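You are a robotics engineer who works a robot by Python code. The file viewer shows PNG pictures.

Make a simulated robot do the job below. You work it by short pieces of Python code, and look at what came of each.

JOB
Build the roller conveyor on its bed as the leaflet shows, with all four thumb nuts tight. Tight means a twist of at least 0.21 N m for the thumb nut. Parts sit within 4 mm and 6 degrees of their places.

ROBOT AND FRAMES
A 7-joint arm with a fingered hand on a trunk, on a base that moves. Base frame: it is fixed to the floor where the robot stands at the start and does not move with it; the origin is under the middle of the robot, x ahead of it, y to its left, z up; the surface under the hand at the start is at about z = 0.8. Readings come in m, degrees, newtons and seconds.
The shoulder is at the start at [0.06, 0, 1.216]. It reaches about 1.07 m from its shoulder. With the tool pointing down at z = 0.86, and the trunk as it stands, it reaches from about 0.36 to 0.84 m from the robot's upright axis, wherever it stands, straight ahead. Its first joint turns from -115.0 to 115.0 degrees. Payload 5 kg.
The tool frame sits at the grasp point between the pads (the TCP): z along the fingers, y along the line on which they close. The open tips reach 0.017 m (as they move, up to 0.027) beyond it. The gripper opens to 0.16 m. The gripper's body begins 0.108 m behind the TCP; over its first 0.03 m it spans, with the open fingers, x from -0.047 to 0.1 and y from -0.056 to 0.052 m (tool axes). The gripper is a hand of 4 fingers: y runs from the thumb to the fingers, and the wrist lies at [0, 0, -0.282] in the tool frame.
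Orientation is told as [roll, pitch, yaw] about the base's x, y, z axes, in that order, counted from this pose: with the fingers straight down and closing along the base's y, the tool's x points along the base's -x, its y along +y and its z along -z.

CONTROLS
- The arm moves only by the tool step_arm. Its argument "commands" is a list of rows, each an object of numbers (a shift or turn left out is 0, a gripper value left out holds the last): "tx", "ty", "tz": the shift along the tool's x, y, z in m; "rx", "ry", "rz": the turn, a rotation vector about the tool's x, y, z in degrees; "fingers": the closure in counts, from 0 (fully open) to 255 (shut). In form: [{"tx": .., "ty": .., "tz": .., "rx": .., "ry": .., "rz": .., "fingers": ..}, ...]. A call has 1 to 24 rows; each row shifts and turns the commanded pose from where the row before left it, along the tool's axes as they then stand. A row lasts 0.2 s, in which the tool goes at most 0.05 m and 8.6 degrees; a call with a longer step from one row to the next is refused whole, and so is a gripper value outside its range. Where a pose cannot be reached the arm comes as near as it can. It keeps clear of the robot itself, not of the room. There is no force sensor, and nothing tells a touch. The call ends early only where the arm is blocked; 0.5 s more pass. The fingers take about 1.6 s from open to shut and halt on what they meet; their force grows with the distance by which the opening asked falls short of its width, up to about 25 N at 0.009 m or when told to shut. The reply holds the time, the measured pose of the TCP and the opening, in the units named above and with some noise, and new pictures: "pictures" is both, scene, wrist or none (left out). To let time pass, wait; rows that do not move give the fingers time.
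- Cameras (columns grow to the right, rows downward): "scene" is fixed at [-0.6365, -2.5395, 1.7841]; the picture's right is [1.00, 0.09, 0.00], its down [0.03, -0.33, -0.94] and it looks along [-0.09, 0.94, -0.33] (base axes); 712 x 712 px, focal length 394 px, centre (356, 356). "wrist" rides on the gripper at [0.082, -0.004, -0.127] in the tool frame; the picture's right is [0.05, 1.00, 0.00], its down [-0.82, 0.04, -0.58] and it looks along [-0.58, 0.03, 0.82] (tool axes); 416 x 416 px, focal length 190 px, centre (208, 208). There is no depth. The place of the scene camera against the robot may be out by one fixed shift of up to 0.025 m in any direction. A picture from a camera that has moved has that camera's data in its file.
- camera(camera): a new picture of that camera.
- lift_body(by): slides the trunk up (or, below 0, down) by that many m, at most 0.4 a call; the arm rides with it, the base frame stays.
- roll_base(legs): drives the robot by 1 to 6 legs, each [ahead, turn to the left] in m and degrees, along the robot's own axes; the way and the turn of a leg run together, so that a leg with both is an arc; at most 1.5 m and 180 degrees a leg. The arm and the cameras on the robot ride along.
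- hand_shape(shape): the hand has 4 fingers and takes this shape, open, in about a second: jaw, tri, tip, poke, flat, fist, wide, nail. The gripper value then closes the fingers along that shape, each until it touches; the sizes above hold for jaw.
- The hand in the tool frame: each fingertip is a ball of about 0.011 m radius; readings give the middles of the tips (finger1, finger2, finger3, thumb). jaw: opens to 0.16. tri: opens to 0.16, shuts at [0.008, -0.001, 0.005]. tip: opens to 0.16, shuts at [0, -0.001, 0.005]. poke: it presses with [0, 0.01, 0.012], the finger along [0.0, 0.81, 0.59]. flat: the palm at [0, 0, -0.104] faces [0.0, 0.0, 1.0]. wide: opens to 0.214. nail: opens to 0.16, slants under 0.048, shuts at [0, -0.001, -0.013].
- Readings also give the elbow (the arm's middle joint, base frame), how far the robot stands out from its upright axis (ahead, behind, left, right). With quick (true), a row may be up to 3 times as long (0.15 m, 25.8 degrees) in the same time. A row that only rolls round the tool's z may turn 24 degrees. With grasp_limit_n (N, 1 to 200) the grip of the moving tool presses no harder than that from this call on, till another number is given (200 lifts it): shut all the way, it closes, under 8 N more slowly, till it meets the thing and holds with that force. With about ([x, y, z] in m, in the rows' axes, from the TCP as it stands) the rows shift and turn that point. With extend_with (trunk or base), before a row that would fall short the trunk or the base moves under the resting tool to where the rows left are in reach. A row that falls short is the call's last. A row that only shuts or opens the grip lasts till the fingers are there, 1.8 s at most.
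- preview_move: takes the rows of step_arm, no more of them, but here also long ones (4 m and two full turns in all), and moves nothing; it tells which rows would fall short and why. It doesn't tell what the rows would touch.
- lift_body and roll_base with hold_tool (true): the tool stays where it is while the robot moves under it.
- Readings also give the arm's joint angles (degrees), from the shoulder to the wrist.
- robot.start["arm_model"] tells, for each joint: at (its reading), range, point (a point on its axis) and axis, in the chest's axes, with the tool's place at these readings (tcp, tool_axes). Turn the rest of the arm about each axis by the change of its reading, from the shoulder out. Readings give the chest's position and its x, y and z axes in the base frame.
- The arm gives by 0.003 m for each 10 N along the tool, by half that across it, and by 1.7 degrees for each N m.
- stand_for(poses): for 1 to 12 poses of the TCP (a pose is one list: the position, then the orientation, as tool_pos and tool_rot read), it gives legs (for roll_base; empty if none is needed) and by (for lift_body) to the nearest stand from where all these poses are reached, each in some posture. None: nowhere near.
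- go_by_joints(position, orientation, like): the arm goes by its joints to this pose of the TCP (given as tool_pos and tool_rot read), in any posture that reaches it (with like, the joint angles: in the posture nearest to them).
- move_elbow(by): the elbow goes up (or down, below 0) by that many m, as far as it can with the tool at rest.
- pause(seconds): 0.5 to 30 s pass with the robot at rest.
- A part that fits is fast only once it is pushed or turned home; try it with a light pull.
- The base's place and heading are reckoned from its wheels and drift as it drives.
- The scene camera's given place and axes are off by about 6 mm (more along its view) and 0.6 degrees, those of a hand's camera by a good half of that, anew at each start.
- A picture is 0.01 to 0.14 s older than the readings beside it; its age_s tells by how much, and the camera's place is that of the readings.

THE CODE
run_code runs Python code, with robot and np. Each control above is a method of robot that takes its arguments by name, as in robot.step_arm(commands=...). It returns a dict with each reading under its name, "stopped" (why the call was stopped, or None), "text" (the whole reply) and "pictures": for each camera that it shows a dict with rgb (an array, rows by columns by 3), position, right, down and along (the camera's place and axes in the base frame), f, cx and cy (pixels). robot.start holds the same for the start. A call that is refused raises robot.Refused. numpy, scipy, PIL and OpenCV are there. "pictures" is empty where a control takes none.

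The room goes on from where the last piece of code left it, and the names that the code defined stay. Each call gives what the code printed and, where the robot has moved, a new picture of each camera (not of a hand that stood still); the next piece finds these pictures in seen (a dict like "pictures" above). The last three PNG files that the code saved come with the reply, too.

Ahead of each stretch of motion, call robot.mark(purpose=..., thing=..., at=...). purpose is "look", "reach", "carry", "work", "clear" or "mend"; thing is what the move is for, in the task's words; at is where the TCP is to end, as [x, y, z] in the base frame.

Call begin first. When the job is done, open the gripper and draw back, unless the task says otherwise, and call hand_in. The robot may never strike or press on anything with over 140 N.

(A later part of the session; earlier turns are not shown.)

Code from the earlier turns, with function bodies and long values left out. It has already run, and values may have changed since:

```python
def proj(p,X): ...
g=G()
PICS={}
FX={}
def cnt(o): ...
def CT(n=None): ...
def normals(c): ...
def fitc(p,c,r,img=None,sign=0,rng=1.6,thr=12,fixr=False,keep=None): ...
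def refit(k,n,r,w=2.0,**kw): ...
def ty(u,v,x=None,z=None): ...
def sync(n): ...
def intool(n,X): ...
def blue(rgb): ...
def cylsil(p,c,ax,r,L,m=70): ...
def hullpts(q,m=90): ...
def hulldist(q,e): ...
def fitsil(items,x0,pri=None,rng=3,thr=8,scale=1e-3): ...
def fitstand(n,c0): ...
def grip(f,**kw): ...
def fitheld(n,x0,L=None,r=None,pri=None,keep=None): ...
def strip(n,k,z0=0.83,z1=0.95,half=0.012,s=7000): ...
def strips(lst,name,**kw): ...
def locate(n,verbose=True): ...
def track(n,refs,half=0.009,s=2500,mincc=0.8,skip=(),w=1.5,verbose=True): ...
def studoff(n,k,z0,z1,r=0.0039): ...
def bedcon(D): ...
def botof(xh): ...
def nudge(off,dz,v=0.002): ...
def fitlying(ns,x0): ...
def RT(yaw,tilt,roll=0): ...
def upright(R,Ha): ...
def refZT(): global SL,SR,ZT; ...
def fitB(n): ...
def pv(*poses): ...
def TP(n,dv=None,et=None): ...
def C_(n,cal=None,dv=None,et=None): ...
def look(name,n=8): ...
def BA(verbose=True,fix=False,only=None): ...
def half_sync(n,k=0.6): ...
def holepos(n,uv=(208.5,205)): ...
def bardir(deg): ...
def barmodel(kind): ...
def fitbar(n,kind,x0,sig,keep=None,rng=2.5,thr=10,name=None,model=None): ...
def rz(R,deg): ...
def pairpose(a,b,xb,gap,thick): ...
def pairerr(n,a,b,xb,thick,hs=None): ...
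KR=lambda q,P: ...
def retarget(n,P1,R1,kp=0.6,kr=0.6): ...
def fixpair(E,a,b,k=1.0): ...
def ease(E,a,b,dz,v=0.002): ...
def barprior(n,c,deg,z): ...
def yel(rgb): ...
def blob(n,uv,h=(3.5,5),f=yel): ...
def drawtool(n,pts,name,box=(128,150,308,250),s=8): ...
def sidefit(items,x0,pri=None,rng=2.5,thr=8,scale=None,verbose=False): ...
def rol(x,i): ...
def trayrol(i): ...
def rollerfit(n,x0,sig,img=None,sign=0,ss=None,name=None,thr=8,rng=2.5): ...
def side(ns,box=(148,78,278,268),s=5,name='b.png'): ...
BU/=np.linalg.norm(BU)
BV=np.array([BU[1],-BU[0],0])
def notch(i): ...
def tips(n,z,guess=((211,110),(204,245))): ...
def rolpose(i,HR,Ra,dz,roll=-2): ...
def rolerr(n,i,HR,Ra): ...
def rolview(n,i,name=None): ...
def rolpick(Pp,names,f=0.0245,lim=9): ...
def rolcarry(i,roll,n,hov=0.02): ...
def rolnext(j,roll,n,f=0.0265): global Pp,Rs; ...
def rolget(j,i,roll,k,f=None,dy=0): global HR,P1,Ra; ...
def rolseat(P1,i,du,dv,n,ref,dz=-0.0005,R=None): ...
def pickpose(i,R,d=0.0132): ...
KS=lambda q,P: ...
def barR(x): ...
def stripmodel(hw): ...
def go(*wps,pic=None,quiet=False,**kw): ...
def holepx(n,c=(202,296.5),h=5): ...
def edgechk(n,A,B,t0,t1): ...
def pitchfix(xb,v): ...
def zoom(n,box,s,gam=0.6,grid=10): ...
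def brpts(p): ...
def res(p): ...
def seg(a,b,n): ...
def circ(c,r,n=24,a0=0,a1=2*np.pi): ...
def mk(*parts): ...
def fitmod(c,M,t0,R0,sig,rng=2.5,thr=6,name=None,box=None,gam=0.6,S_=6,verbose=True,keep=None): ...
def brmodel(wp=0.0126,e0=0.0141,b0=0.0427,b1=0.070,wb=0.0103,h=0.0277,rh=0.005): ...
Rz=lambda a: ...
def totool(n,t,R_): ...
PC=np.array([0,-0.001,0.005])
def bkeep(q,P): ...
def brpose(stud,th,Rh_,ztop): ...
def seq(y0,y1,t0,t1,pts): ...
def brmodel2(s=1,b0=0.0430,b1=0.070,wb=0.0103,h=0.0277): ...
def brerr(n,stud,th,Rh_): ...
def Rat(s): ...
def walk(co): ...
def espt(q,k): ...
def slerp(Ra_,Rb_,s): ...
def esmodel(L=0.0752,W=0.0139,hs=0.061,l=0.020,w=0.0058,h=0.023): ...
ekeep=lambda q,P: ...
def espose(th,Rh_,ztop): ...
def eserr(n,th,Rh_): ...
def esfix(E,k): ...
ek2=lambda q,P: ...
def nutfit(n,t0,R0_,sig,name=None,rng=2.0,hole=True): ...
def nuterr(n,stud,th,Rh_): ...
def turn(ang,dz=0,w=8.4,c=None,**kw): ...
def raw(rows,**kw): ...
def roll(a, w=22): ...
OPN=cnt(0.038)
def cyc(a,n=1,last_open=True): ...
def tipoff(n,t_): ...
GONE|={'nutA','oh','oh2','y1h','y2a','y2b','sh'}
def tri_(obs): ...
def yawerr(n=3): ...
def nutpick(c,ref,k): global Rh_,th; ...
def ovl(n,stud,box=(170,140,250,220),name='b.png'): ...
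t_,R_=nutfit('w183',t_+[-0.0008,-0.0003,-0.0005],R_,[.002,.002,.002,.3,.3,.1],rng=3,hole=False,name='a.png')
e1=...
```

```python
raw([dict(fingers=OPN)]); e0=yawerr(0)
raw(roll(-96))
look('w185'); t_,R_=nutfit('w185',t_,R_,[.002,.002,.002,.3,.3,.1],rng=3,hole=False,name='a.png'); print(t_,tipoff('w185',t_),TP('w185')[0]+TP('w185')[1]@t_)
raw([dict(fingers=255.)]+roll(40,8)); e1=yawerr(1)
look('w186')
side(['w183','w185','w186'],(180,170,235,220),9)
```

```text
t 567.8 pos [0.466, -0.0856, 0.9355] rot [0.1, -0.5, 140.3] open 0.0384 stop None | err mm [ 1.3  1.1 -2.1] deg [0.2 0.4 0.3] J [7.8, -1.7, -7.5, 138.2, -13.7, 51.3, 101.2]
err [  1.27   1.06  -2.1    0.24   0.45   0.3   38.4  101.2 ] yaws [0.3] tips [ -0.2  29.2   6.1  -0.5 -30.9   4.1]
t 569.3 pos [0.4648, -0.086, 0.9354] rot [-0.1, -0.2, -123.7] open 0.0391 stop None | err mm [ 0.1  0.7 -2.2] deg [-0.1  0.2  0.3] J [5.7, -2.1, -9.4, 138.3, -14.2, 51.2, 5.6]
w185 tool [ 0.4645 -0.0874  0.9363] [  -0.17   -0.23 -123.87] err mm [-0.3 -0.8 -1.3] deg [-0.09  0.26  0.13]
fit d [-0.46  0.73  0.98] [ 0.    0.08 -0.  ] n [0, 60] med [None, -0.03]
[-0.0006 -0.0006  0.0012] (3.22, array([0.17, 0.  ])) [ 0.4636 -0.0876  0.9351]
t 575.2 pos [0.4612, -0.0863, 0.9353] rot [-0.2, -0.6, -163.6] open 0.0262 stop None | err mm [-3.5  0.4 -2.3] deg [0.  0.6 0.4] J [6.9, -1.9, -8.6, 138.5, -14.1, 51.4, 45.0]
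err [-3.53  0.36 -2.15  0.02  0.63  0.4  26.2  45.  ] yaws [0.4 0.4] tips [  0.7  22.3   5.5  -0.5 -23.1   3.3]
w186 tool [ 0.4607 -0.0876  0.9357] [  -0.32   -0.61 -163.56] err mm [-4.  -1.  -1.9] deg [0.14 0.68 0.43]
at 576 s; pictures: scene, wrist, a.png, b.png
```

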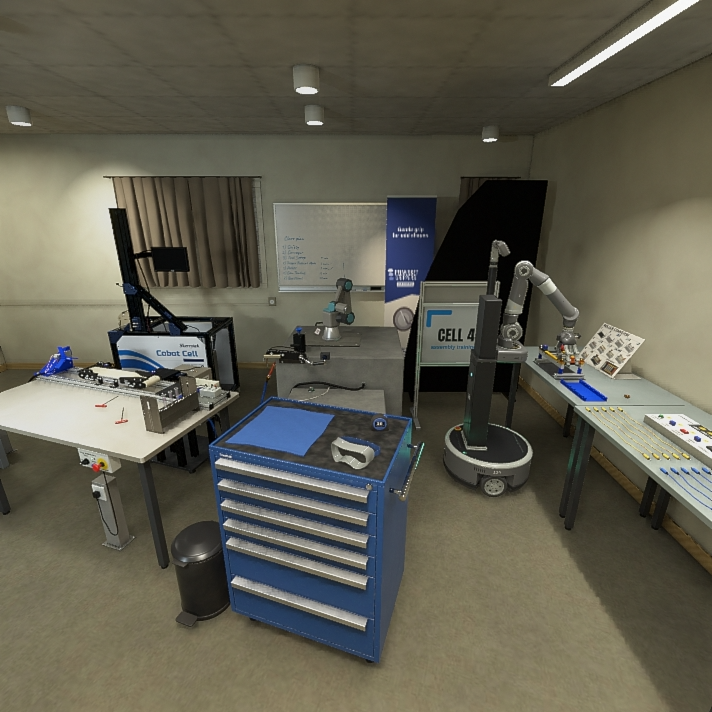

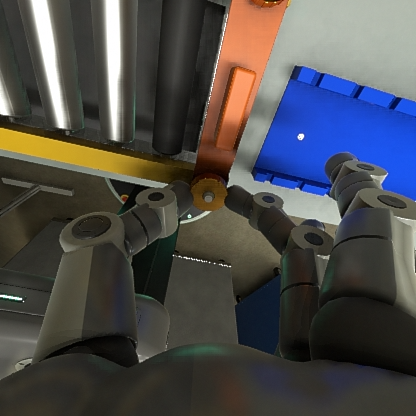

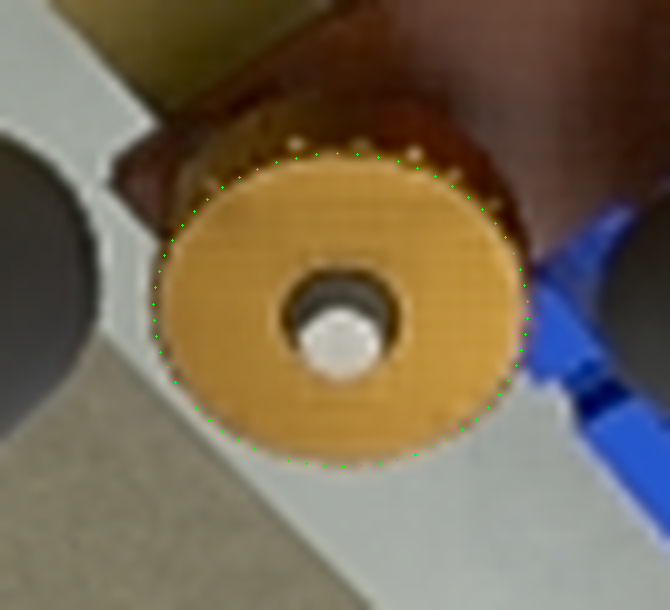

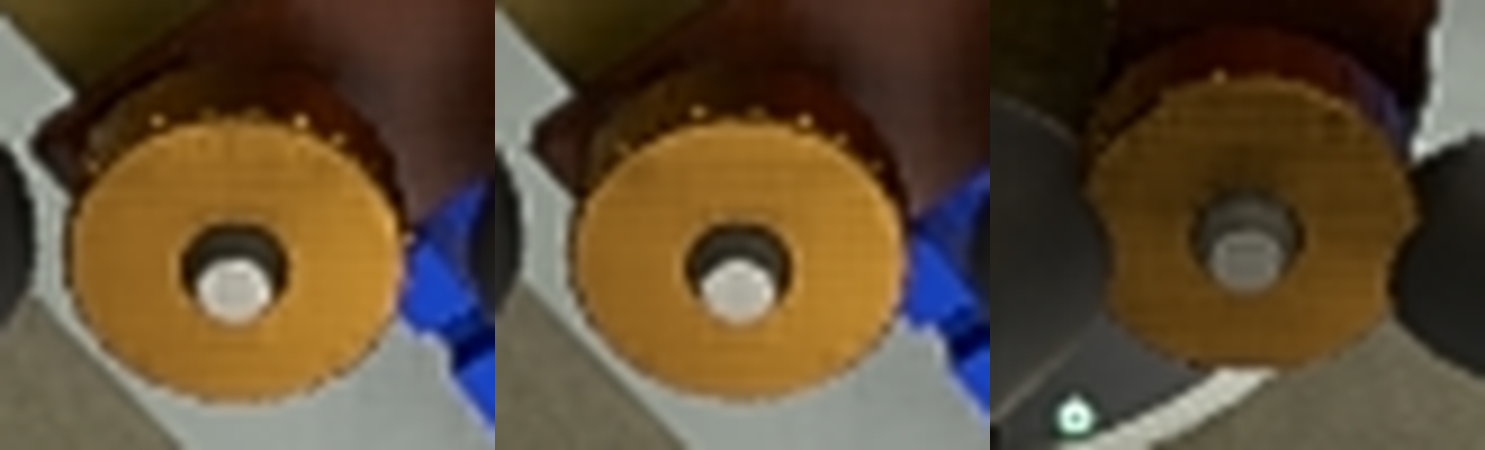

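```python
from scipy.ndimage import map_coordinates
def prof(n,t_):
    im=PICS[n]['rgb'].astype(float); c=CT(n); q=proj(c,t_); 
    u0,v0=int(q[0])-24,int(q[1])-24; a=im[v0:v0+48,u0:u0+48]; V,U=np.mgrid[:48,:48]; U=U+u0+.5; V=V+v0+.5
    # yellowness marks the nut's top
    y=a[...,0]*0.5+a[...,1]*0.5-a[...,2]
    r=np.hypot((U-q[0])/18.5,(V-q[1])/15.5); ref=np.median(y[(r>0.5)&(r<0.8)])
    # hole (incl. stud) : low yellowness near centre
    hole=np.clip((0.75*ref-y)/(0.55*ref),0,1)*(r<0.55)
    hc=np.array([(hole*U).sum(),(hole*V).sum()])/hole.sum()
    b=a[...,2]; m=(r<0.55); top=np.percentile(b[m],93); base=np.median(b[(r>0.5)&(r<0.8)])
    w=np.clip((b-base-0.25*(top-base))/(0.55*(top-base)),0,1)*m; tc=np.array([(w*U).sum(),(w*V).sum()])/w.sum()
    # upper edge of the hole and the lower outer edge
    us=np.arange(-2.5,2.6,0.5)+hc[0]; vs=np.arange(-22,22,0.05)+q[1]
    Y_=np.mean([map_coordinates(y,[vs-v0-.5,np.full_like(vs,u-u0-.5)],order=1) for u in us],0)
    def cross(lo,hi):
        k=(vs-q[1]>lo)&(vs-q[1]<hi); s=Y_[k]; lv=(s[:20].mean()+s[-20:].mean())/2; i=np.where(np.diff(np.sign(s-lv))!=0)[0]; return vs[k][i[0]] if len(i) else np.nan
    eh=cross(-8,-2); eo=cross(11,19)
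    return dict(tip=tc.round(2),holeTop=round(eh,2),outer=round(eo,2),d_tip_holeTop=round(tc[1]-eh,2),d_outer_tip=round(eo-tc[1],2),holeA=round(hole.sum(),1),hc_minus=round(hc[1]-eh,2))
for n in ['w159','w160','w161','w162','w163','w178','w179','w180','w183','w185']:
    tt,_=nutfit(n,np.array([-0.0005,0,0.001]),R_,[.003,.003,.002,.3,.3,.1],rng=3,hole=False); print(n,prof(n,tt),tipoff(n,tt)[0])
```

```text
fit d [ 0.05 -0.55 -1.33] [ 0.   -0.04  0.  ] n [0, 36] med [None, 0.03]
w159 {'tip': array([207.06, 200.  ]), 'holeTop': np.float64(195.86), 'outer': np.float64(215.31), 'd_tip_holeTop': np.float64(4.14), 'd_outer_tip': np.float64(15.31), 'holeA': np.float64(80.5), 'hc_minus': np.float64(4.78)} -1.14
fit d [-0.77 -0.21 -0.97] [-0.01 -0.02  0.  ] n [0, 36] med [None, 0.04]
w160 {'tip': array([207.49, 201.01]), 'holeTop': np.float64(196.65), 'outer': np.float64(215.9), 'd_tip_holeTop': np.float64(4.36), 'd_outer_tip': np.float64(14.89), 'holeA': np.float64(79.3), 'hc_minus': np.float64(4.65)} -0.63
fit d [-0.2  -0.42 -0.63] [-0.01 -0.02  0.  ] n [0, 36] med [None, 0.03]
w161 {'tip': array([207.14, 201.1 ]), 'holeTop': np.float64(195.74), 'outer': np.float64(215.04), 'd_tip_holeTop': np.float64(5.36), 'd_outer_tip': np.float64(13.94), 'holeA': np.float64(82.0), 'hc_minus': np.float64(4.75)} 0.65
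fit d [-1.16  1.1   1.58] [ 0.    0.04 -0.  ] n [0, 35] med [None, -0.08]
w162 {'tip': array([209.04, 202.22]), 'holeTop': np.float64(195.36), 'outer': np.float64(214.36), 'd_tip_holeTop': np.float64(6.86), 'd_outer_tip': np.float64(12.14), 'holeA': np.float64(84.1), 'hc_minus': np.float64(5.05)} 2.64
fit d [-0.44  0.46  0.88] [-0.02  0.02  0.  ] n [0, 35] med [None, -0.01]
w163 {'tip': array([208.29, 202.27]), 'holeTop': np.float64(195.0), 'outer': np.float64(214.2), 'd_tip_holeTop': np.float64(7.27), 'd_outer_tip': np.float64(11.93), 'holeA': np.float64(88.0), 'hc_minus': np.float64(5.17)} 3.1
fit d [-0.32  0.62 -0.85] [-0.02 -0.03  0.  ] n [0, 35] med [None, 0.02]
w178 {'tip': array([208.41, 200.06]), 'holeTop': np.float64(196.04), 'outer': np.float64(215.19), 'd_tip_holeTop': np.float64(4.02), 'd_outer_tip': np.float64(15.13), 'holeA': np.float64(80.3), 'hc_minus': np.float64(4.73)} -1.15
fit d [-0.08  1.27 -0.56] [-0.   -0.01  0.  ] n [0, 35] med [None, 0.04]
w179 {'tip': array([209.32, 200.09]), 'holeTop': np.float64(195.66), 'outer': np.float64(214.81), 'd_tip_holeTop': np.float64(4.44), 'd_outer_tip': np.float64(14.71), 'holeA': np.float64(78.4), 'hc_minus': np.float64(4.65)} -0.39
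fit d [ 1.67 -0.2   0.19] [ 0.01 -0.02 -0.  ] n [0, 35] med [None, -0.01]
w180 {'tip': array([207.5 , 200.12]), 'holeTop': np.float64(193.07), 'outer': np.float64(212.52), 'd_tip_holeTop': np.float64(7.05), 'd_outer_tip': np.float64(12.4), 'holeA': np.float64(83.5), 'hc_minus': np.float64(4.95)} 3.5
fit d [ 0.13 -1.15 -0.5 ] [-0.02 -0.01  0.  ] n [0, 36] med [None, 0.0]
w183 {'tip': array([206.06, 202.32]), 'holeTop': np.float64(195.06), 'outer': np.float64(214.46), 'd_tip_holeTop': np.float64(7.26), 'd_outer_tip': np.float64(12.14), 'holeA': np.float64(86.3), 'hc_minus': np.float64(5.09)} 3.94
fit d [-0.5  -0.4   0.75] [ 0.01  0.02 -0.  ] n [0, 36] med [None, -0.02]
w185 {'tip': array([207.12, 202.39]), 'holeTop': np.float64(194.94), 'outer': np.float64(214.09), 'd_tip_holeTop': np.float64(7.45), 'd_outer_tip': np.float64(11.7), 'holeA': np.float64(85.7), 'hc_minus': np.float64(5.17)} 3.22
at 576 s; pictures: none, as the robot has not moved
```

```python
raw(roll(24,6)); e1=yawerr(1); look('w187')
side(['w186','w187'],(180,170,235,220),9)
```

```text
t 577.1 pos [0.4585, -0.0847, 0.934] rot [-0.2, -0.6, 172.3] open 0.0261 stop None | err mm [-6.2  2.  -3.6] deg [0.3 0.6 0.3] J [7.5, -2.2, -7.9, 138.7, -13.9, 51.4, 68.9]
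err [-6.18  1.96 -3.65  0.28  0.57  0.35 26.2  68.9 ] yaws [0.3 0.4] tips [  0.7  22.3   5.5  -0.5 -23.1   3.3]
w187 tool [ 0.4584 -0.0861  0.9346] [ -0.11  -0.68 172.35] err mm [-6.3  0.6 -3. ] deg [0.2  0.66 0.35]
at 578 s; pictures: scene, wrist, b.png
```

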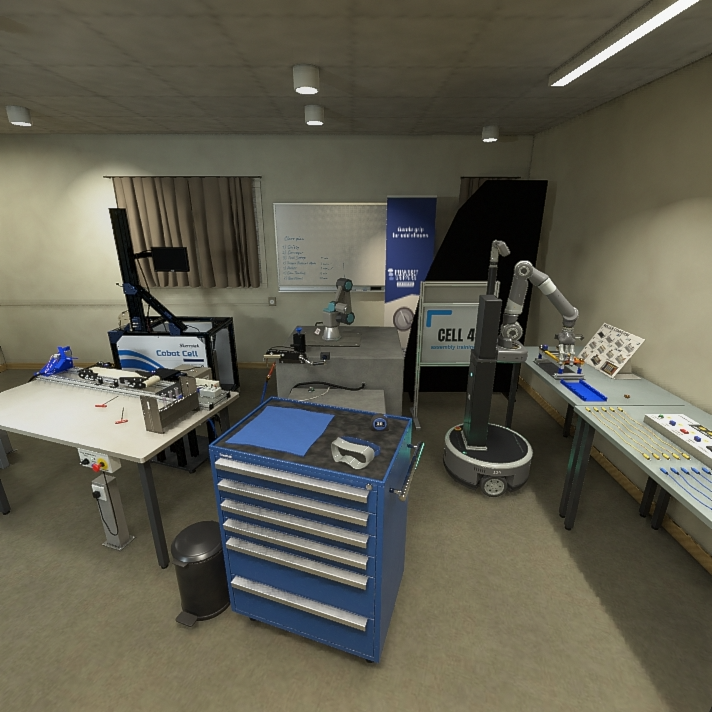

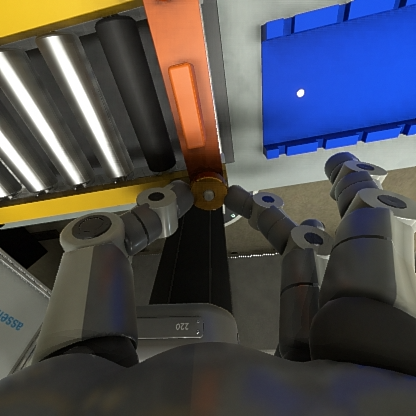

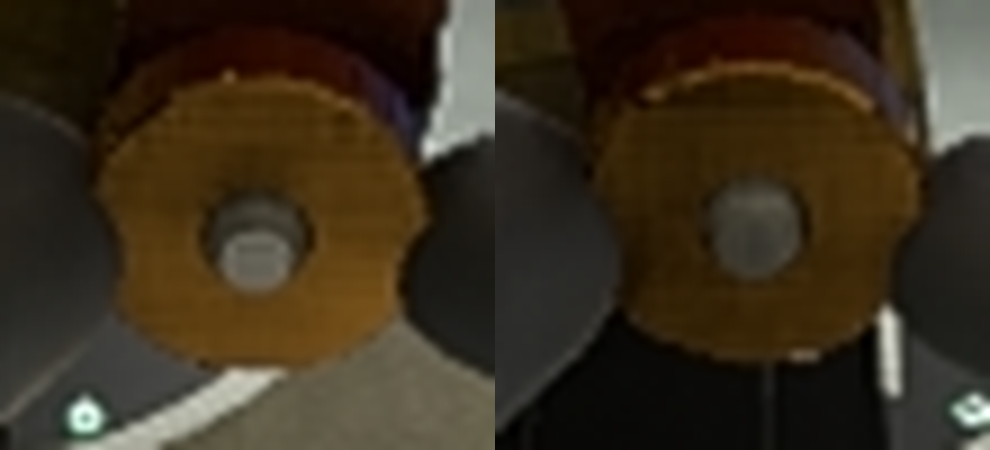

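```python
def jr(n=4):
    a=[]
    for i in range(n):
        r=robot.pause(seconds=0.5); g.last=r; a.append(r['joint angles']+[r['tool_rot'][2]])
    a=np.array(a); print(a.mean(0).round(2),a[:,6]); return a.mean(0)
j1=jr(3)
raw([dict(fingers=OPN)]); j0=jr(3); print((j0-j1).round(2))
print(g.last['text'])
print(robot.start['arm_model'])
```

```text
[  7.5  -2.2  -7.9 138.7 -13.9  51.4  68.9 172.4] [68.9 68.9 68.9]
t 580.4 pos [0.4655, -0.0871, 0.9373] rot [-0.1, -0.1, 172.1] open 0.0386 stop None | err mm [ 0.8 -0.4 -0.3] deg [0.1 0.1 0.1] J [7.6, -2.2, -7.9, 138.3, -13.8, 51.4, 69.0]
[  7.6   -2.2   -7.9  138.3  -13.8   51.4   69.   172.17] [69. 69. 69.]
[ 0.1   0.    0.   -0.4   0.1   0.    0.1  -0.23]
clock: 581.9
tool_pos: [0.4654, -0.087, 0.9373]
tool_rot: [-0.2, -0.1, 172.2]
opening: 0.0381
shape: tip
fingertips: [[0.0299, 0.122, -0.0119], [0.0003, 0.0291, 0.0058], [-0.0295, 0.1225, -0.0134], [-0.0005, -0.0319, 0.0042]]
joint angles: [7.6, -2.2, -7.9, 138.3, -13.8, 51.4, 69.0]
elbow: [0.1728, -0.0068, 1.4736]
trunk travel left (down, up): [-0.696, 0.294]
robot x, y, heading: [0.0936, -0.0044, -0.2]
stands out: [0.481, 0.302, 0.345, 0.345]
chest position: [0.0921, -0.0006, 1.0874]
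chest axes: [[1.0, 0.0002, 0.0], [-0.0002, 1.0, 0.0], [0.0, 0.0, 1.0]]
{'at': [22.49, 11.85, -8.38, 104.75, -19.05, 74.89, -142.5], 'range': [[-112.0, 112.0], [-18.0, 155.0], [-147.0, 147.0], [2.0, 147.0], [-164.0, 164.0], [-164.0, 164.0], [-172.0, 172.0]], 'point': [[0.06, 0.0, -0.0999], [0.06, 0.0, 0.0001], [0.082, -0.0091, 0.1137], [0.1665, -0.0503, 0.3707], [0.2782, -0.1174, 0.35], [0.4821, -0.2426, 0.2309], [0.4821, -0.2426, 0.1609]], 'axis': [[0.0, 0.0, -1.0], [0.3826, 0.9239, 0.0], [0.1896, -0.0785, 0.9787], [0.5102, 0.8595, -0.0299], [0.7629, -0.4684, -0.4456], [0.687, 0.527, -0.5002], [0.0001, -0.0002, -1.0]], 'slides': [False, False, False, False, False, False, False], 'tcp': [0.4821, -0.2426, -0.0508], 'tool_axes': [[-1.0, 0.0001, -0.0001], [0.0001, 1.0, -0.0002], [0.0001, -0.0002, -1.0]]}
at 582 s; pictures: scene, wrist
```

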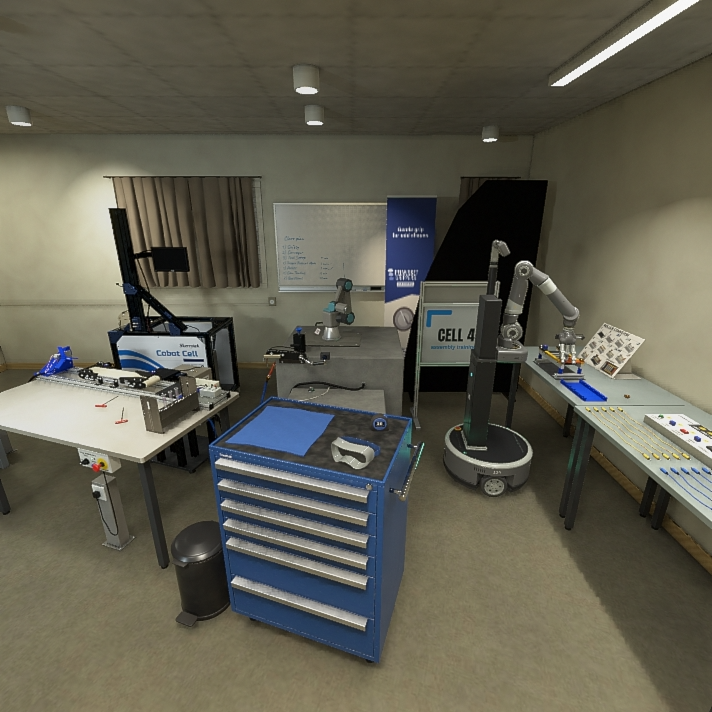

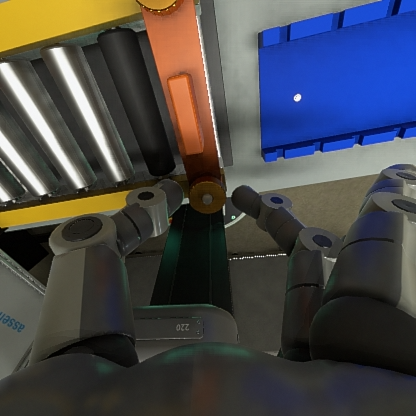

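```python
raw(roll(-64))
look('w188',n=16); t_,R_=nutfit('w188',t_,R_,[.002,.002,.002,.3,.3,.1],rng=3,hole=False,name='a.png'); print(t_,tipoff('w188',t_),prof('w188',t_))
side(['w180','w183','w185','w188'],(186,178,228,218),9)
```

```text
t 582.9 pos [0.4654, -0.0871, 0.9368] rot [-0.4, 0.1, -123.4] open 0.0385 stop None | err mm [ 0.7 -0.4 -0.8] deg [0.3 0.3 0.6] J [6.0, -2.1, -9.5, 138.3, -13.9, 51.4, 4.7]
w188 tool [ 0.464  -0.0878  0.9366] [  -0.25   -0.08 -123.64] err mm [-0.8 -1.1 -1. ] deg [0.07 0.26 0.36]
fit d [0.86 0.33 0.53] [ 0.    0.04 -0.  ] n [0, 58] med [None, 0.01]
[ 0.0002 -0.0003  0.0017] (3.25, array([-0.16,  0.  ])) {'tip': array([207.49, 201.17]), 'holeTop': np.float64(193.61), 'outer': np.float64(212.86), 'd_tip_holeTop': np.float64(7.56), 'd_outer_tip': np.float64(11.69), 'holeA': np.float64(86.5), 'hc_minus': np.float64(5.14)}
at 583 s; pictures: scene, wrist, a.png, b.png
```

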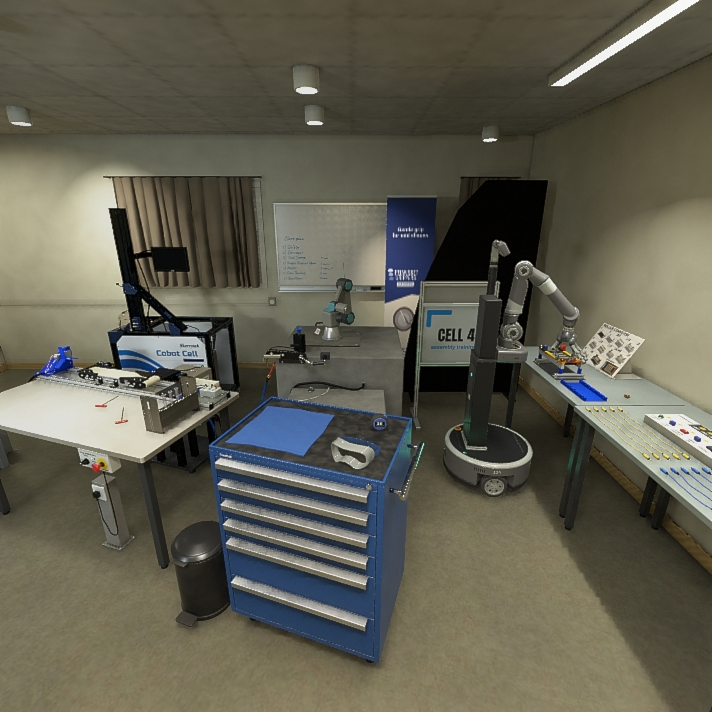

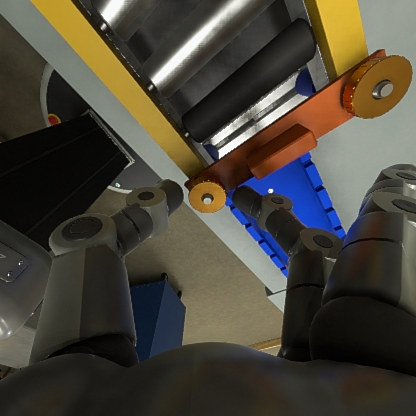

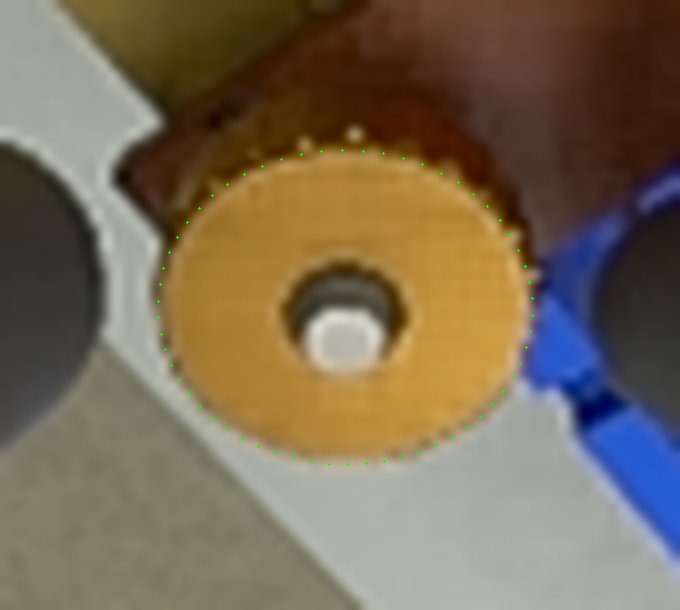

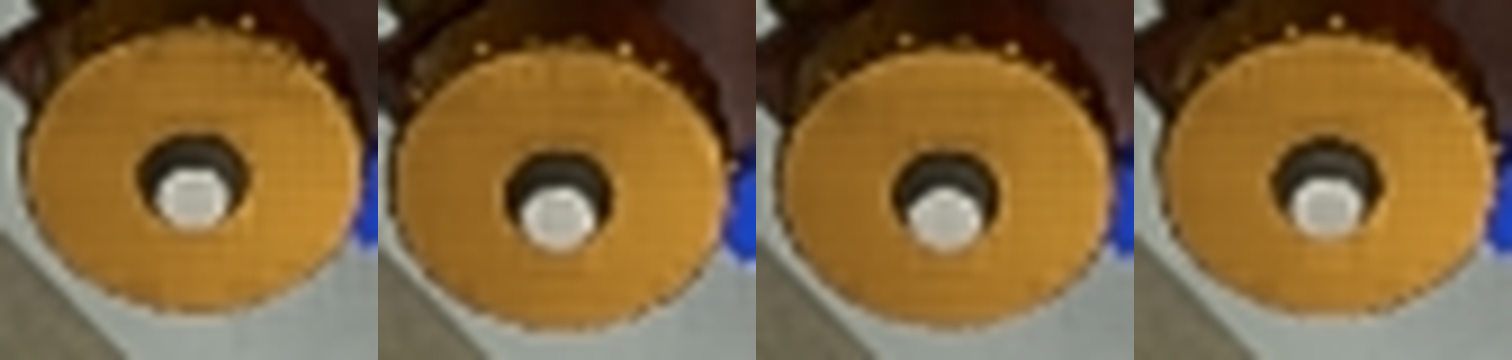

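```python
raw([dict(fingers=255.)]); yawerr(0); look('w189')
for i in range(3):
    raw([dict(rz=4.),dict(rz=4.)]); yawerr(0); look('w%d'%(190+i),n=4)
side(['w189','w190','w191','w192'],(186,178,228,218),9)
```

```text
t 586.4 pos [0.462, -0.0893, 0.938] rot [0.0, -0.5, -124.4] open 0.0274 stop None | err mm [-2.7 -2.6  0.4] deg [-0.4  0.3 -0.4] J [6.0, -2.3, -9.4, 138.7, -14.7, 51.0, 6.5]
err [-2.73 -2.64  0.4  -0.41  0.28 -0.4  27.4   6.5 ] yaws [-0.4] tips [  0.   24.1   5.8   0.2 -23.5   2.8]
w189 tool [ 0.4614 -0.0902  0.9379] [  -0.03   -0.45 -124.39] err mm [-3.3 -3.6  0.3] deg [-0.35  0.28 -0.39]
t 587.2 pos [0.4623, -0.0885, 0.9361] rot [-0.1, -0.4, -131.8] open 0.0266 stop None | err mm [-2.4 -1.8 -1.5] deg [-0.2  0.3  0.2] J [6.2, -2.2, -9.3, 138.7, -14.4, 51.1, 13.6]
err [-2.43 -1.84 -1.5  -0.23  0.34  0.2  26.6  13.6 ] yaws [0.2] tips [  0.5  23.4   5.8   0.2 -23.8   3.2]
w190 tool [ 0.4614 -0.0899  0.9364] [  -0.14   -0.44 -131.85] err mm [-3.4 -3.3 -1.2] deg [-0.23  0.4   0.15]
t 587.9 pos [0.462, -0.0874, 0.9365] rot [-0.3, -0.4, -139.4] open 0.0266 stop None | err mm [-2.7 -0.7 -1.1] deg [-0.   0.5  0.6] J [6.3, -2.0, -9.0, 138.4, -14.2, 51.4, 20.9]
err [-2.73 -0.74 -1.1  -0.03  0.5   0.6  26.6  20.9 ] yaws [0.6] tips [ -0.2  22.1   5.    0.2 -23.8   3.2]
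w191 tool [ 0.4618 -0.0882  0.9356] [  -0.32   -0.45 -139.26] err mm [-2.9 -1.6 -2. ] deg [-0.05  0.55  0.74]
t 588.7 pos [0.4645, -0.0855, 0.9366] rot [-0.2, -0.2, -147.2] open 0.0267 stop None | err mm [-0.2  1.2 -1. ] deg [0.1 0.3 0.8] J [6.5, -2.1, -8.8, 138.5, -14.0, 51.1, 28.9]
err [-0.23  1.16 -1.    0.06  0.28  0.8  26.7  28.9 ] yaws [0.8] tips [ -0.2  22.1   5.    0.2 -23.8   3.2]
w192 tool [ 0.4637 -0.0869  0.9361] [  -0.18   -0.23 -147.22] err mm [-1.1 -0.2 -1.5] deg [0.03 0.29 0.78]
at 589 s; pictures: scene, wrist, b.png
```

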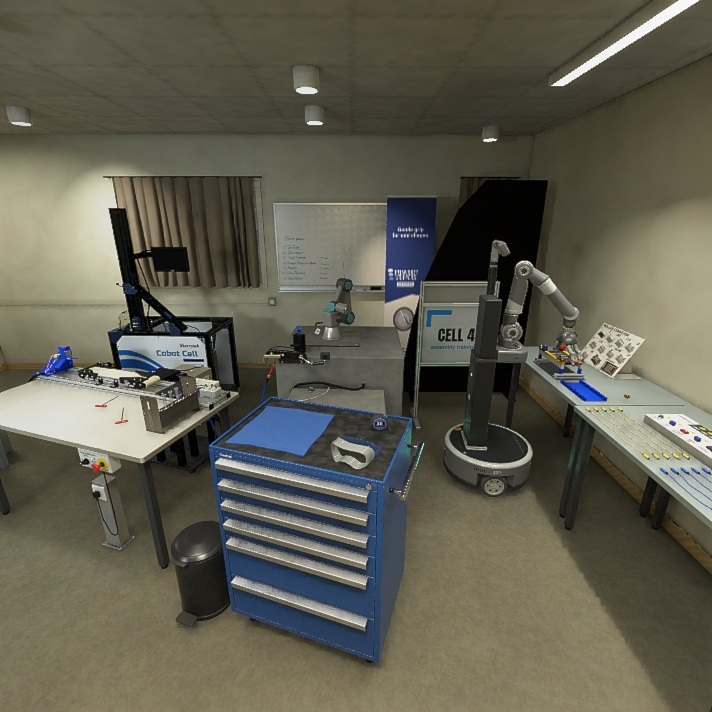

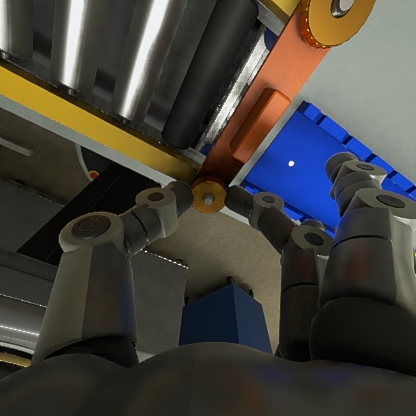

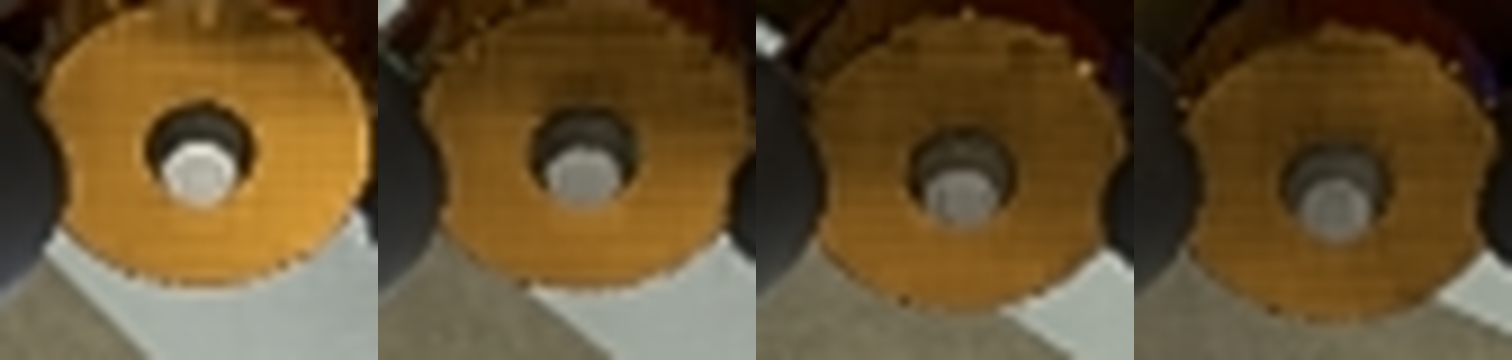

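```python
raw([dict(rz=4.),dict(rz=4.)]); yawerr(0); look('w193',n=4); j1=np.r_[g.last['joint angles'],g.last['tool_rot'][2]]
raw([dict(fingers=OPN)]); yawerr(0); look('w194',n=4); j0=np.r_[g.last['joint angles'],g.last['tool_rot'][2]]; print((j0-j1).round(2))
side(['w192','w193','w194'],(186,178,228,218),9)
```

```text
t 589.7 pos [0.4647, -0.0851, 0.9366] rot [-0.2, -0.4, -155.5] open 0.0269 stop None | err mm [-0.   1.6 -1. ] deg [0.  0.4 0.5] J [6.7, -2.1, -8.6, 138.5, -14.0, 51.1, 37.2]
err [-0.03  1.56 -1.    0.02  0.45  0.5  26.9  37.2 ] yaws [0.5] tips [ -0.2  22.1   5.    0.2 -23.8   3.2]
w193 tool [ 0.4639 -0.0871  0.9364] [  -0.16   -0.36 -155.47] err mm [-0.8 -0.4 -1.2] deg [0.   0.39 0.53]
t 591.0 pos [0.4661, -0.0863, 0.936] rot [0.0, -0.2, -156.1] open 0.0385 stop None | err mm [ 1.4  0.4 -1.6] deg [-0.1  0.2 -0.1] J [6.7, -2.1, -8.5, 138.3, -14.0, 51.3, 37.7]
err [ 1.37  0.36 -1.6  -0.08  0.18 -0.1  38.5  37.7 ] yaws [-0.1] tips [  0.5  28.9   5.7   0.2 -31.9   3.7]
w194 tool [ 0.4649 -0.0874  0.937 ] [  -0.09   -0.2  -156.06] err mm [ 0.1 -0.7 -0.6] deg [ 0.    0.22 -0.06]
[ 0.   0.   0.1 -0.2  0.   0.2  0.5 -0.6]
at 591 s; pictures: scene, wrist, b.png
```

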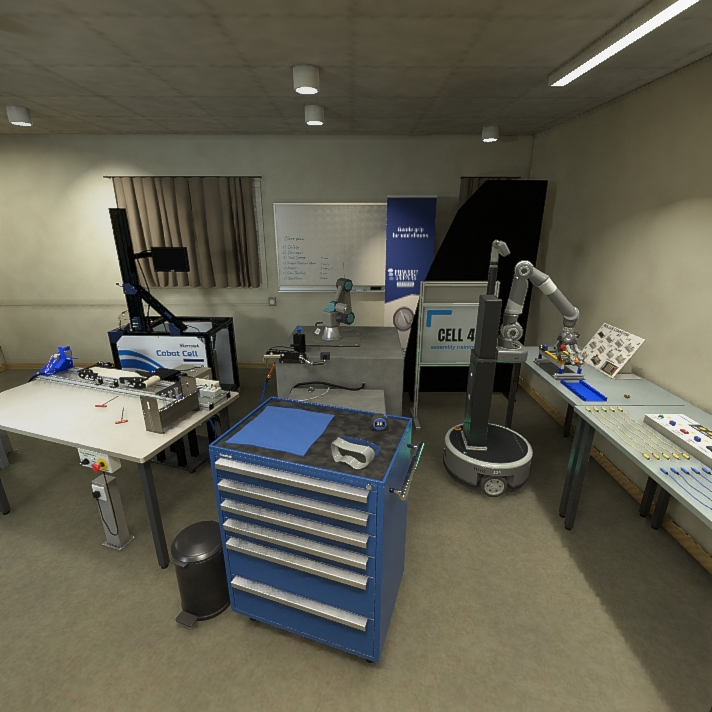

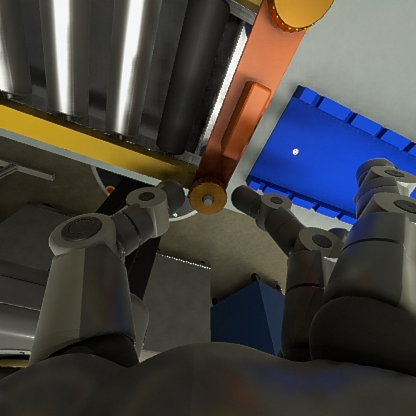

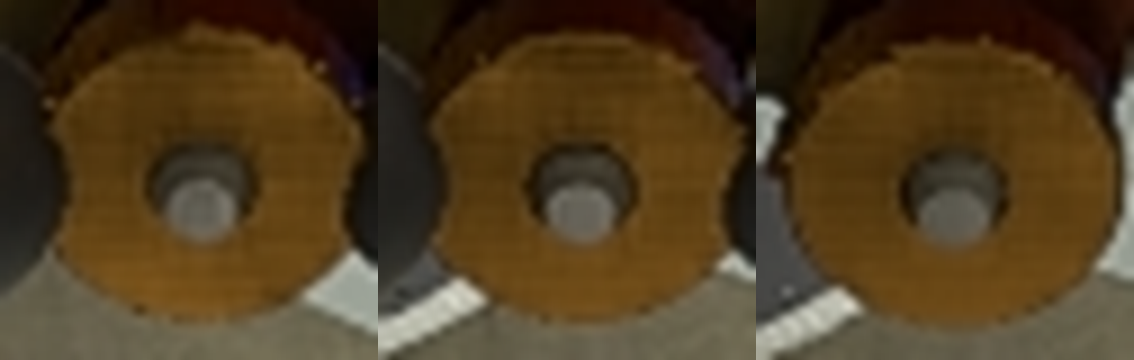

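```python
robot.mark(purpose='work',thing='thumb nut',at=(g.p+[0,0,0.008]).round(4).tolist())
raw([dict(fingers=255.)]); yawerr(0); look('w195',n=4)
for i in range(3):
    raw([dict(tz=-0.0015),dict(tz=-0.0015)]); yawerr(0); look('w%d'%(196+i),n=4)
    if g.last['tool_pos'][2]>0.9405: break
side(['w195']+['w%d'%(196+k) for k in range(i+1)],(180,172,235,222),7)
```

```text
t 593.2 pos [0.4661, -0.0865, 0.9357] rot [-0.1, -0.2, -155.7] open 0.0253 stop None | err mm [ 1.4  0.2 -1.9] deg [0.  0.2 0.3] J [6.7, -2.1, -8.5, 138.4, -14.0, 51.2, 37.5]
err [ 1.37  0.16 -1.9   0.01  0.22  0.3  25.3  37.5 ] yaws [0.3] tips [ -0.4  21.7   6.1  -0.4 -23.5   3.6]
w195 tool [ 0.4648 -0.0874  0.9365] [  -0.09   -0.24 -155.72] err mm [ 0.  -0.7 -1.1] deg [-0.01  0.26  0.28]
t 593.8 pos [0.4661, -0.0864, 0.9363] rot [-0.1, -0.3, -155.7] open 0.0249 stop None | err mm [ 1.4  0.3 -4.3] deg [-0.   0.3  0.3] J [6.7, -2.2, -8.5, 138.4, -14.1, 51.4, 37.6]
err [ 1.37  0.26 -4.3  -0.03  0.31  0.3  24.9  37.6 ] yaws [0.3] tips [ -0.4  21.7   6.1  -0.4 -23.5   3.6]
w196 tool [ 0.4647 -0.0874  0.9367] [  -0.05   -0.33 -155.75] err mm [-0.  -0.7 -3.9] deg [-0.09  0.32  0.25]
t 594.5 pos [0.4653, -0.087, 0.9393] rot [-0.1, -0.3, -155.7] open 0.0246 stop None | err mm [ 0.6 -0.3 -4.3] deg [-0.   0.3  0.3] J [6.7, -2.3, -8.5, 138.3, -14.2, 51.5, 37.5]
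err [ 0.57 -0.34 -4.3  -0.03  0.31  0.3  24.6  37.5 ] yaws [0.3] tips [ -0.4  21.7   6.1  -0.2 -23.6   4.2]
w197 tool [ 0.4642 -0.0883  0.9385] [  -0.04   -0.37 -155.71] err mm [-0.6 -1.7 -5.1] deg [-0.11  0.35  0.29]
t 595.4 pos [0.4676, -0.0886, 0.9486] rot [0.1, 0.1, -156.0] open 0.0201 stop None | err mm [ 2.9 -1.9  2. ] deg [-0.1 -0.1 -0. ] J [6.8, -3.2, -8.6, 137.5, -14.8, 53.1, 37.0]
err [ 2.87 -1.94  2.   -0.05 -0.13 -0.   20.1  37.  ] yaws [-0.] tips [  0.2  13.5   3.2  -0.6 -16.2   0. ]
w198 tool [ 0.4667 -0.0903  0.9484] [   0.14    0.03 -155.92] err mm [ 2.  -3.6  1.8] deg [-0.11 -0.09  0.08]
at 595 s; pictures: scene, wrist, b.png
```

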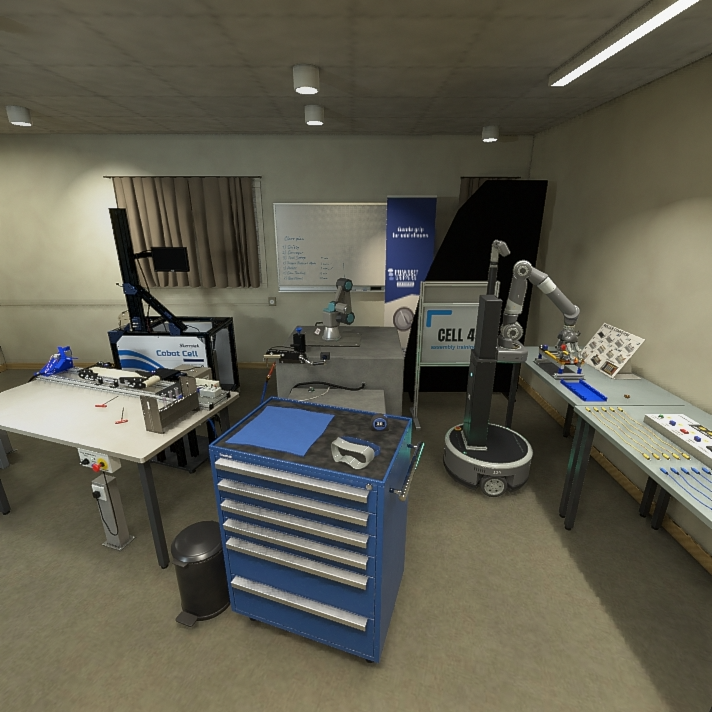

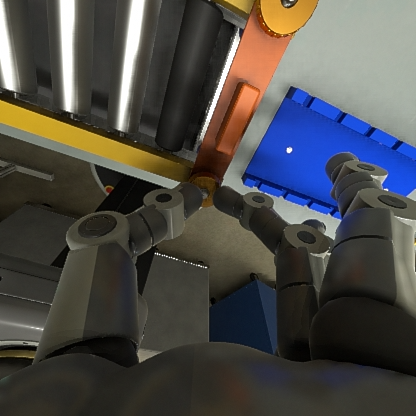

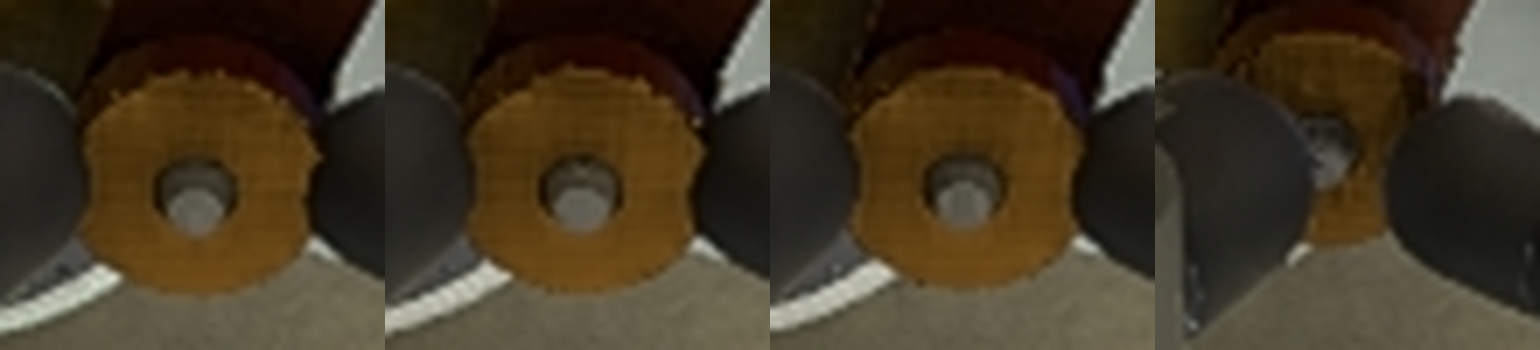

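```python
Rb=RT(-110,0,-2.5); Pp=np.r_[FX['nutC'][:2],0.8143]-Rb@PC; Ph=Pp+[0,0,0.030]
robot.mark(purpose='clear',thing='thumb nut',at=(g.p+[0,0,0.02]).round(4).tolist())
go(dict(p=g.p+[0,0,0.008],f=cnt(0.03)),dict(p=g.p+[0.003,-0.008,0.022],f=cnt(0.04),v=0.02))
robot.mark(purpose='reach',thing='thumb nut',at=Pp.round(4).tolist())
go(dict(p=[0.56,-0.21,0.965],R=slerp(g.R,Rb,0.3),f=cnt(0.046),v=0.04),dict(p=Ph+[-0.02,0.018,0.035],R=Rb,v=0.045),dict(p=Ph,v=0.02),dict(n=1))
look('w199')
cC,r,rms,nn=fitc(C_('w199'),FX['nutC'],0.0047,rng=3); print(cC,r,rms,nn,cC-FX['nutC'])
t0_,R0n=nutfit('w199',*totool('w199',cC,np.eye(3)),[.003,.003,.0002,.2,.2,.1],rng=3,name='a.png'); print(t0_, TP('w199')[0]+TP('w199')[1]@t0_)
print(BU,BV)
```

```text
t 596.4 pos [0.4697, -0.0957, 0.9687] rot [-0.1, -0.2, -155.9] open 0.0406 stop None | err mm [ 2.  -1.   0.1] deg [0.  0.2 0.1] J [7.3, -4.8, -9.1, 135.2, -16.5, 58.1, 34.8]
t 599.4 pos [0.7378, -0.3551, 0.8473] rot [2.2, 0.1, -109.8] open 0.0464 stop None | err mm [ 1.5 -0.2 -2. ] deg [0.2 0.2 0.2] J [25.4, 50.4, -10.1, 72.5, -7.8, 65.6, -35.3]
w199 tool [ 0.7369 -0.3558  0.8474] [   2.19    0.1  -109.78] err mm [ 0.6 -0.9 -2. ] deg [0.2  0.25 0.23]
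[ 0.7357 -0.3558  0.8145] 0.00462917052623831 0.07467843766968067 60 [ 0.0001 -0.0012  0.    ]
fit d [-0.02  0.04 -0.01] [-0.   -0.02 -0.  ] n [32, 60] med [-0.04, 0.04]
[-0.0005 -0.0024  0.0328] [ 0.7357 -0.3558  0.8145]
[-0.1001  0.995   0.    ] [0.995  0.1001 0.    ]
at 599 s; pictures: scene, wrist, a.png
```

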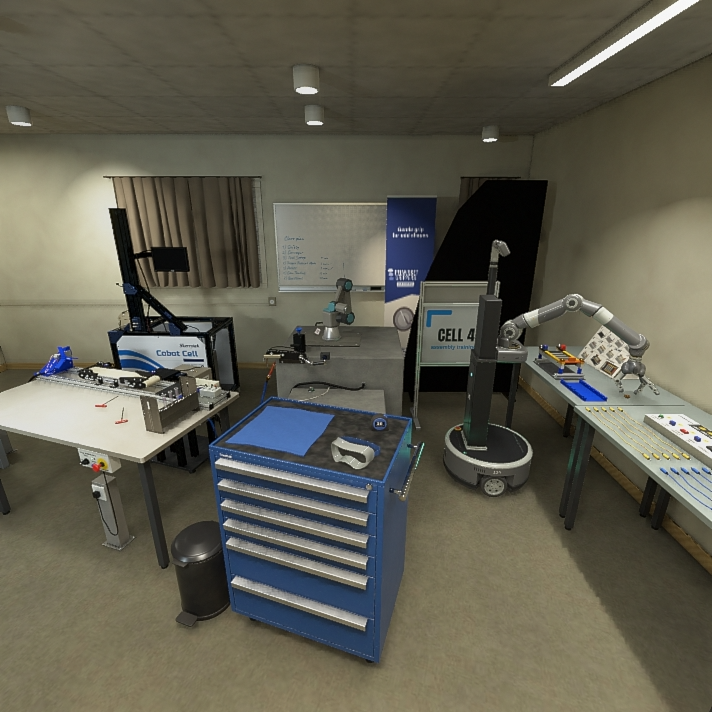

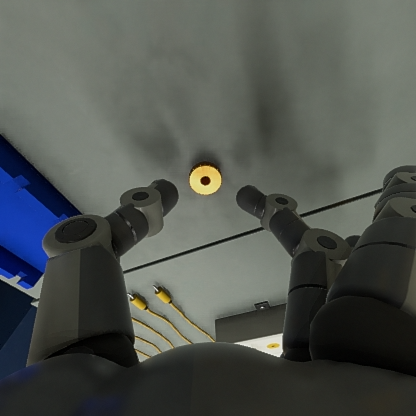

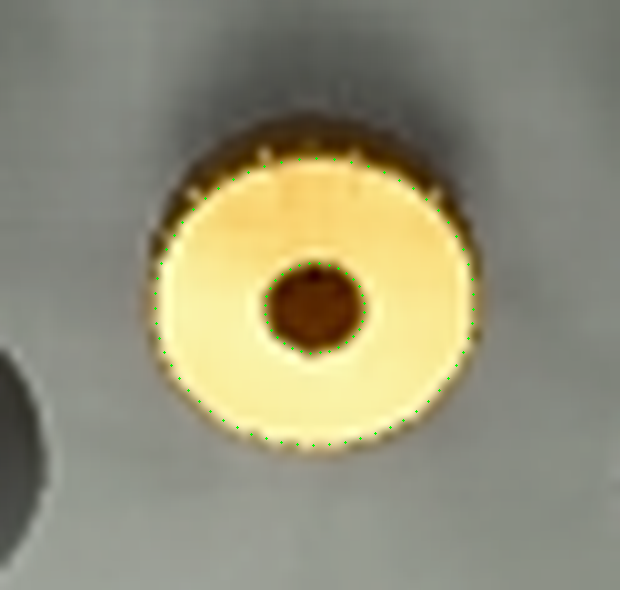

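```python
g.dest=[0.5562,0.2133,0.944]; nutpick(cC,'w199',200); GONE.add('nutC')
```

```text
t 601.1 pos [0.7366, -0.354, 0.8201] rot [2.1, 0.1, -109.8] open 0.0398 stop None | err mm [ 0.6  1.4 -0.7] deg [0.2 0.3 0.2] J [25.5, 52.4, -9.7, 73.0, -6.7, 62.6, -34.4]
w200 tool [ 0.7357 -0.3548  0.8204] [   2.04    0.04 -109.84] err mm [-0.3  0.6 -0.4] deg [0.2  0.42 0.16]
fit d [-0.45 -0.46 -0.05] [-0.01 -0.05 -0.  ] n [32, 60] med [0.04, 0.09]
[-0.0014 -0.0003  0.0059]
t 601.7 pos [0.7368, -0.3545, 0.8198] rot [2.2, 0.1, -109.9] open 0.0404 stop None | err mm [ 0.7  2.1 -1. ] deg [0.2 0.2 0.1] J [25.6, 52.5, -9.7, 72.9, -6.7, 62.6, -34.5]
t 603.2 pos [0.7367, -0.3542, 0.8203] rot [2.1, 0.1, -109.8] open 0.0239 stop None | err mm [ 0.6  2.4 -0.5] deg [0.2 0.3 0.2] J [25.6, 52.5, -9.7, 72.9, -6.8, 62.7, -34.5]
[[0.0294, 0.1063, -0.0001], [-0.0009, 0.0224, 0.0059], [-0.0296, 0.1113, -0.0035], [-0.0005, -0.0264, 0.0037]]
w201 tool [ 0.7358 -0.355   0.82  ] [   2.02    0.11 -109.85] err mm [-0.3  1.6 -0.8] deg [0.27 0.42 0.15]
fit d [-0.23  0.01 -0.08] [-0.02 -0.16 -0.  ] n [32, 34] med [-0.01, 0.09]
[-0.0005 -0.0009  0.0058]
t 604.6 pos [0.7388, -0.3574, 0.839] rot [2.2, 0.1, -109.8] open 0.0242 stop None | err mm [ 2.7 -0.8 -1.8] deg [0.2 0.2 0.2] J [25.7, 51.0, -9.9, 72.5, -7.5, 64.7, -35.1]
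w202 tool [ 0.7376 -0.3579  0.8394] [   2.33    0.07 -109.81] err mm [ 1.5 -1.3 -1.4] deg [0.12 0.14 0.19]
[[0.0294, 0.1063, -0.0001], [-0.0009, 0.0224, 0.0059], [-0.0299, 0.1067, 0.0001], [0.0, -0.0257, 0.0051]]
fit d [-0.15  0.21 -0.3 ] [ 0.43 -0.72 -0.  ] n [32, 34] med [-0.03, 0.03]
[-0.0006 -0.0007  0.0055] [0.4041 0.8111]
at 605 s; pictures: scene, wrist, a.png, b.png
```

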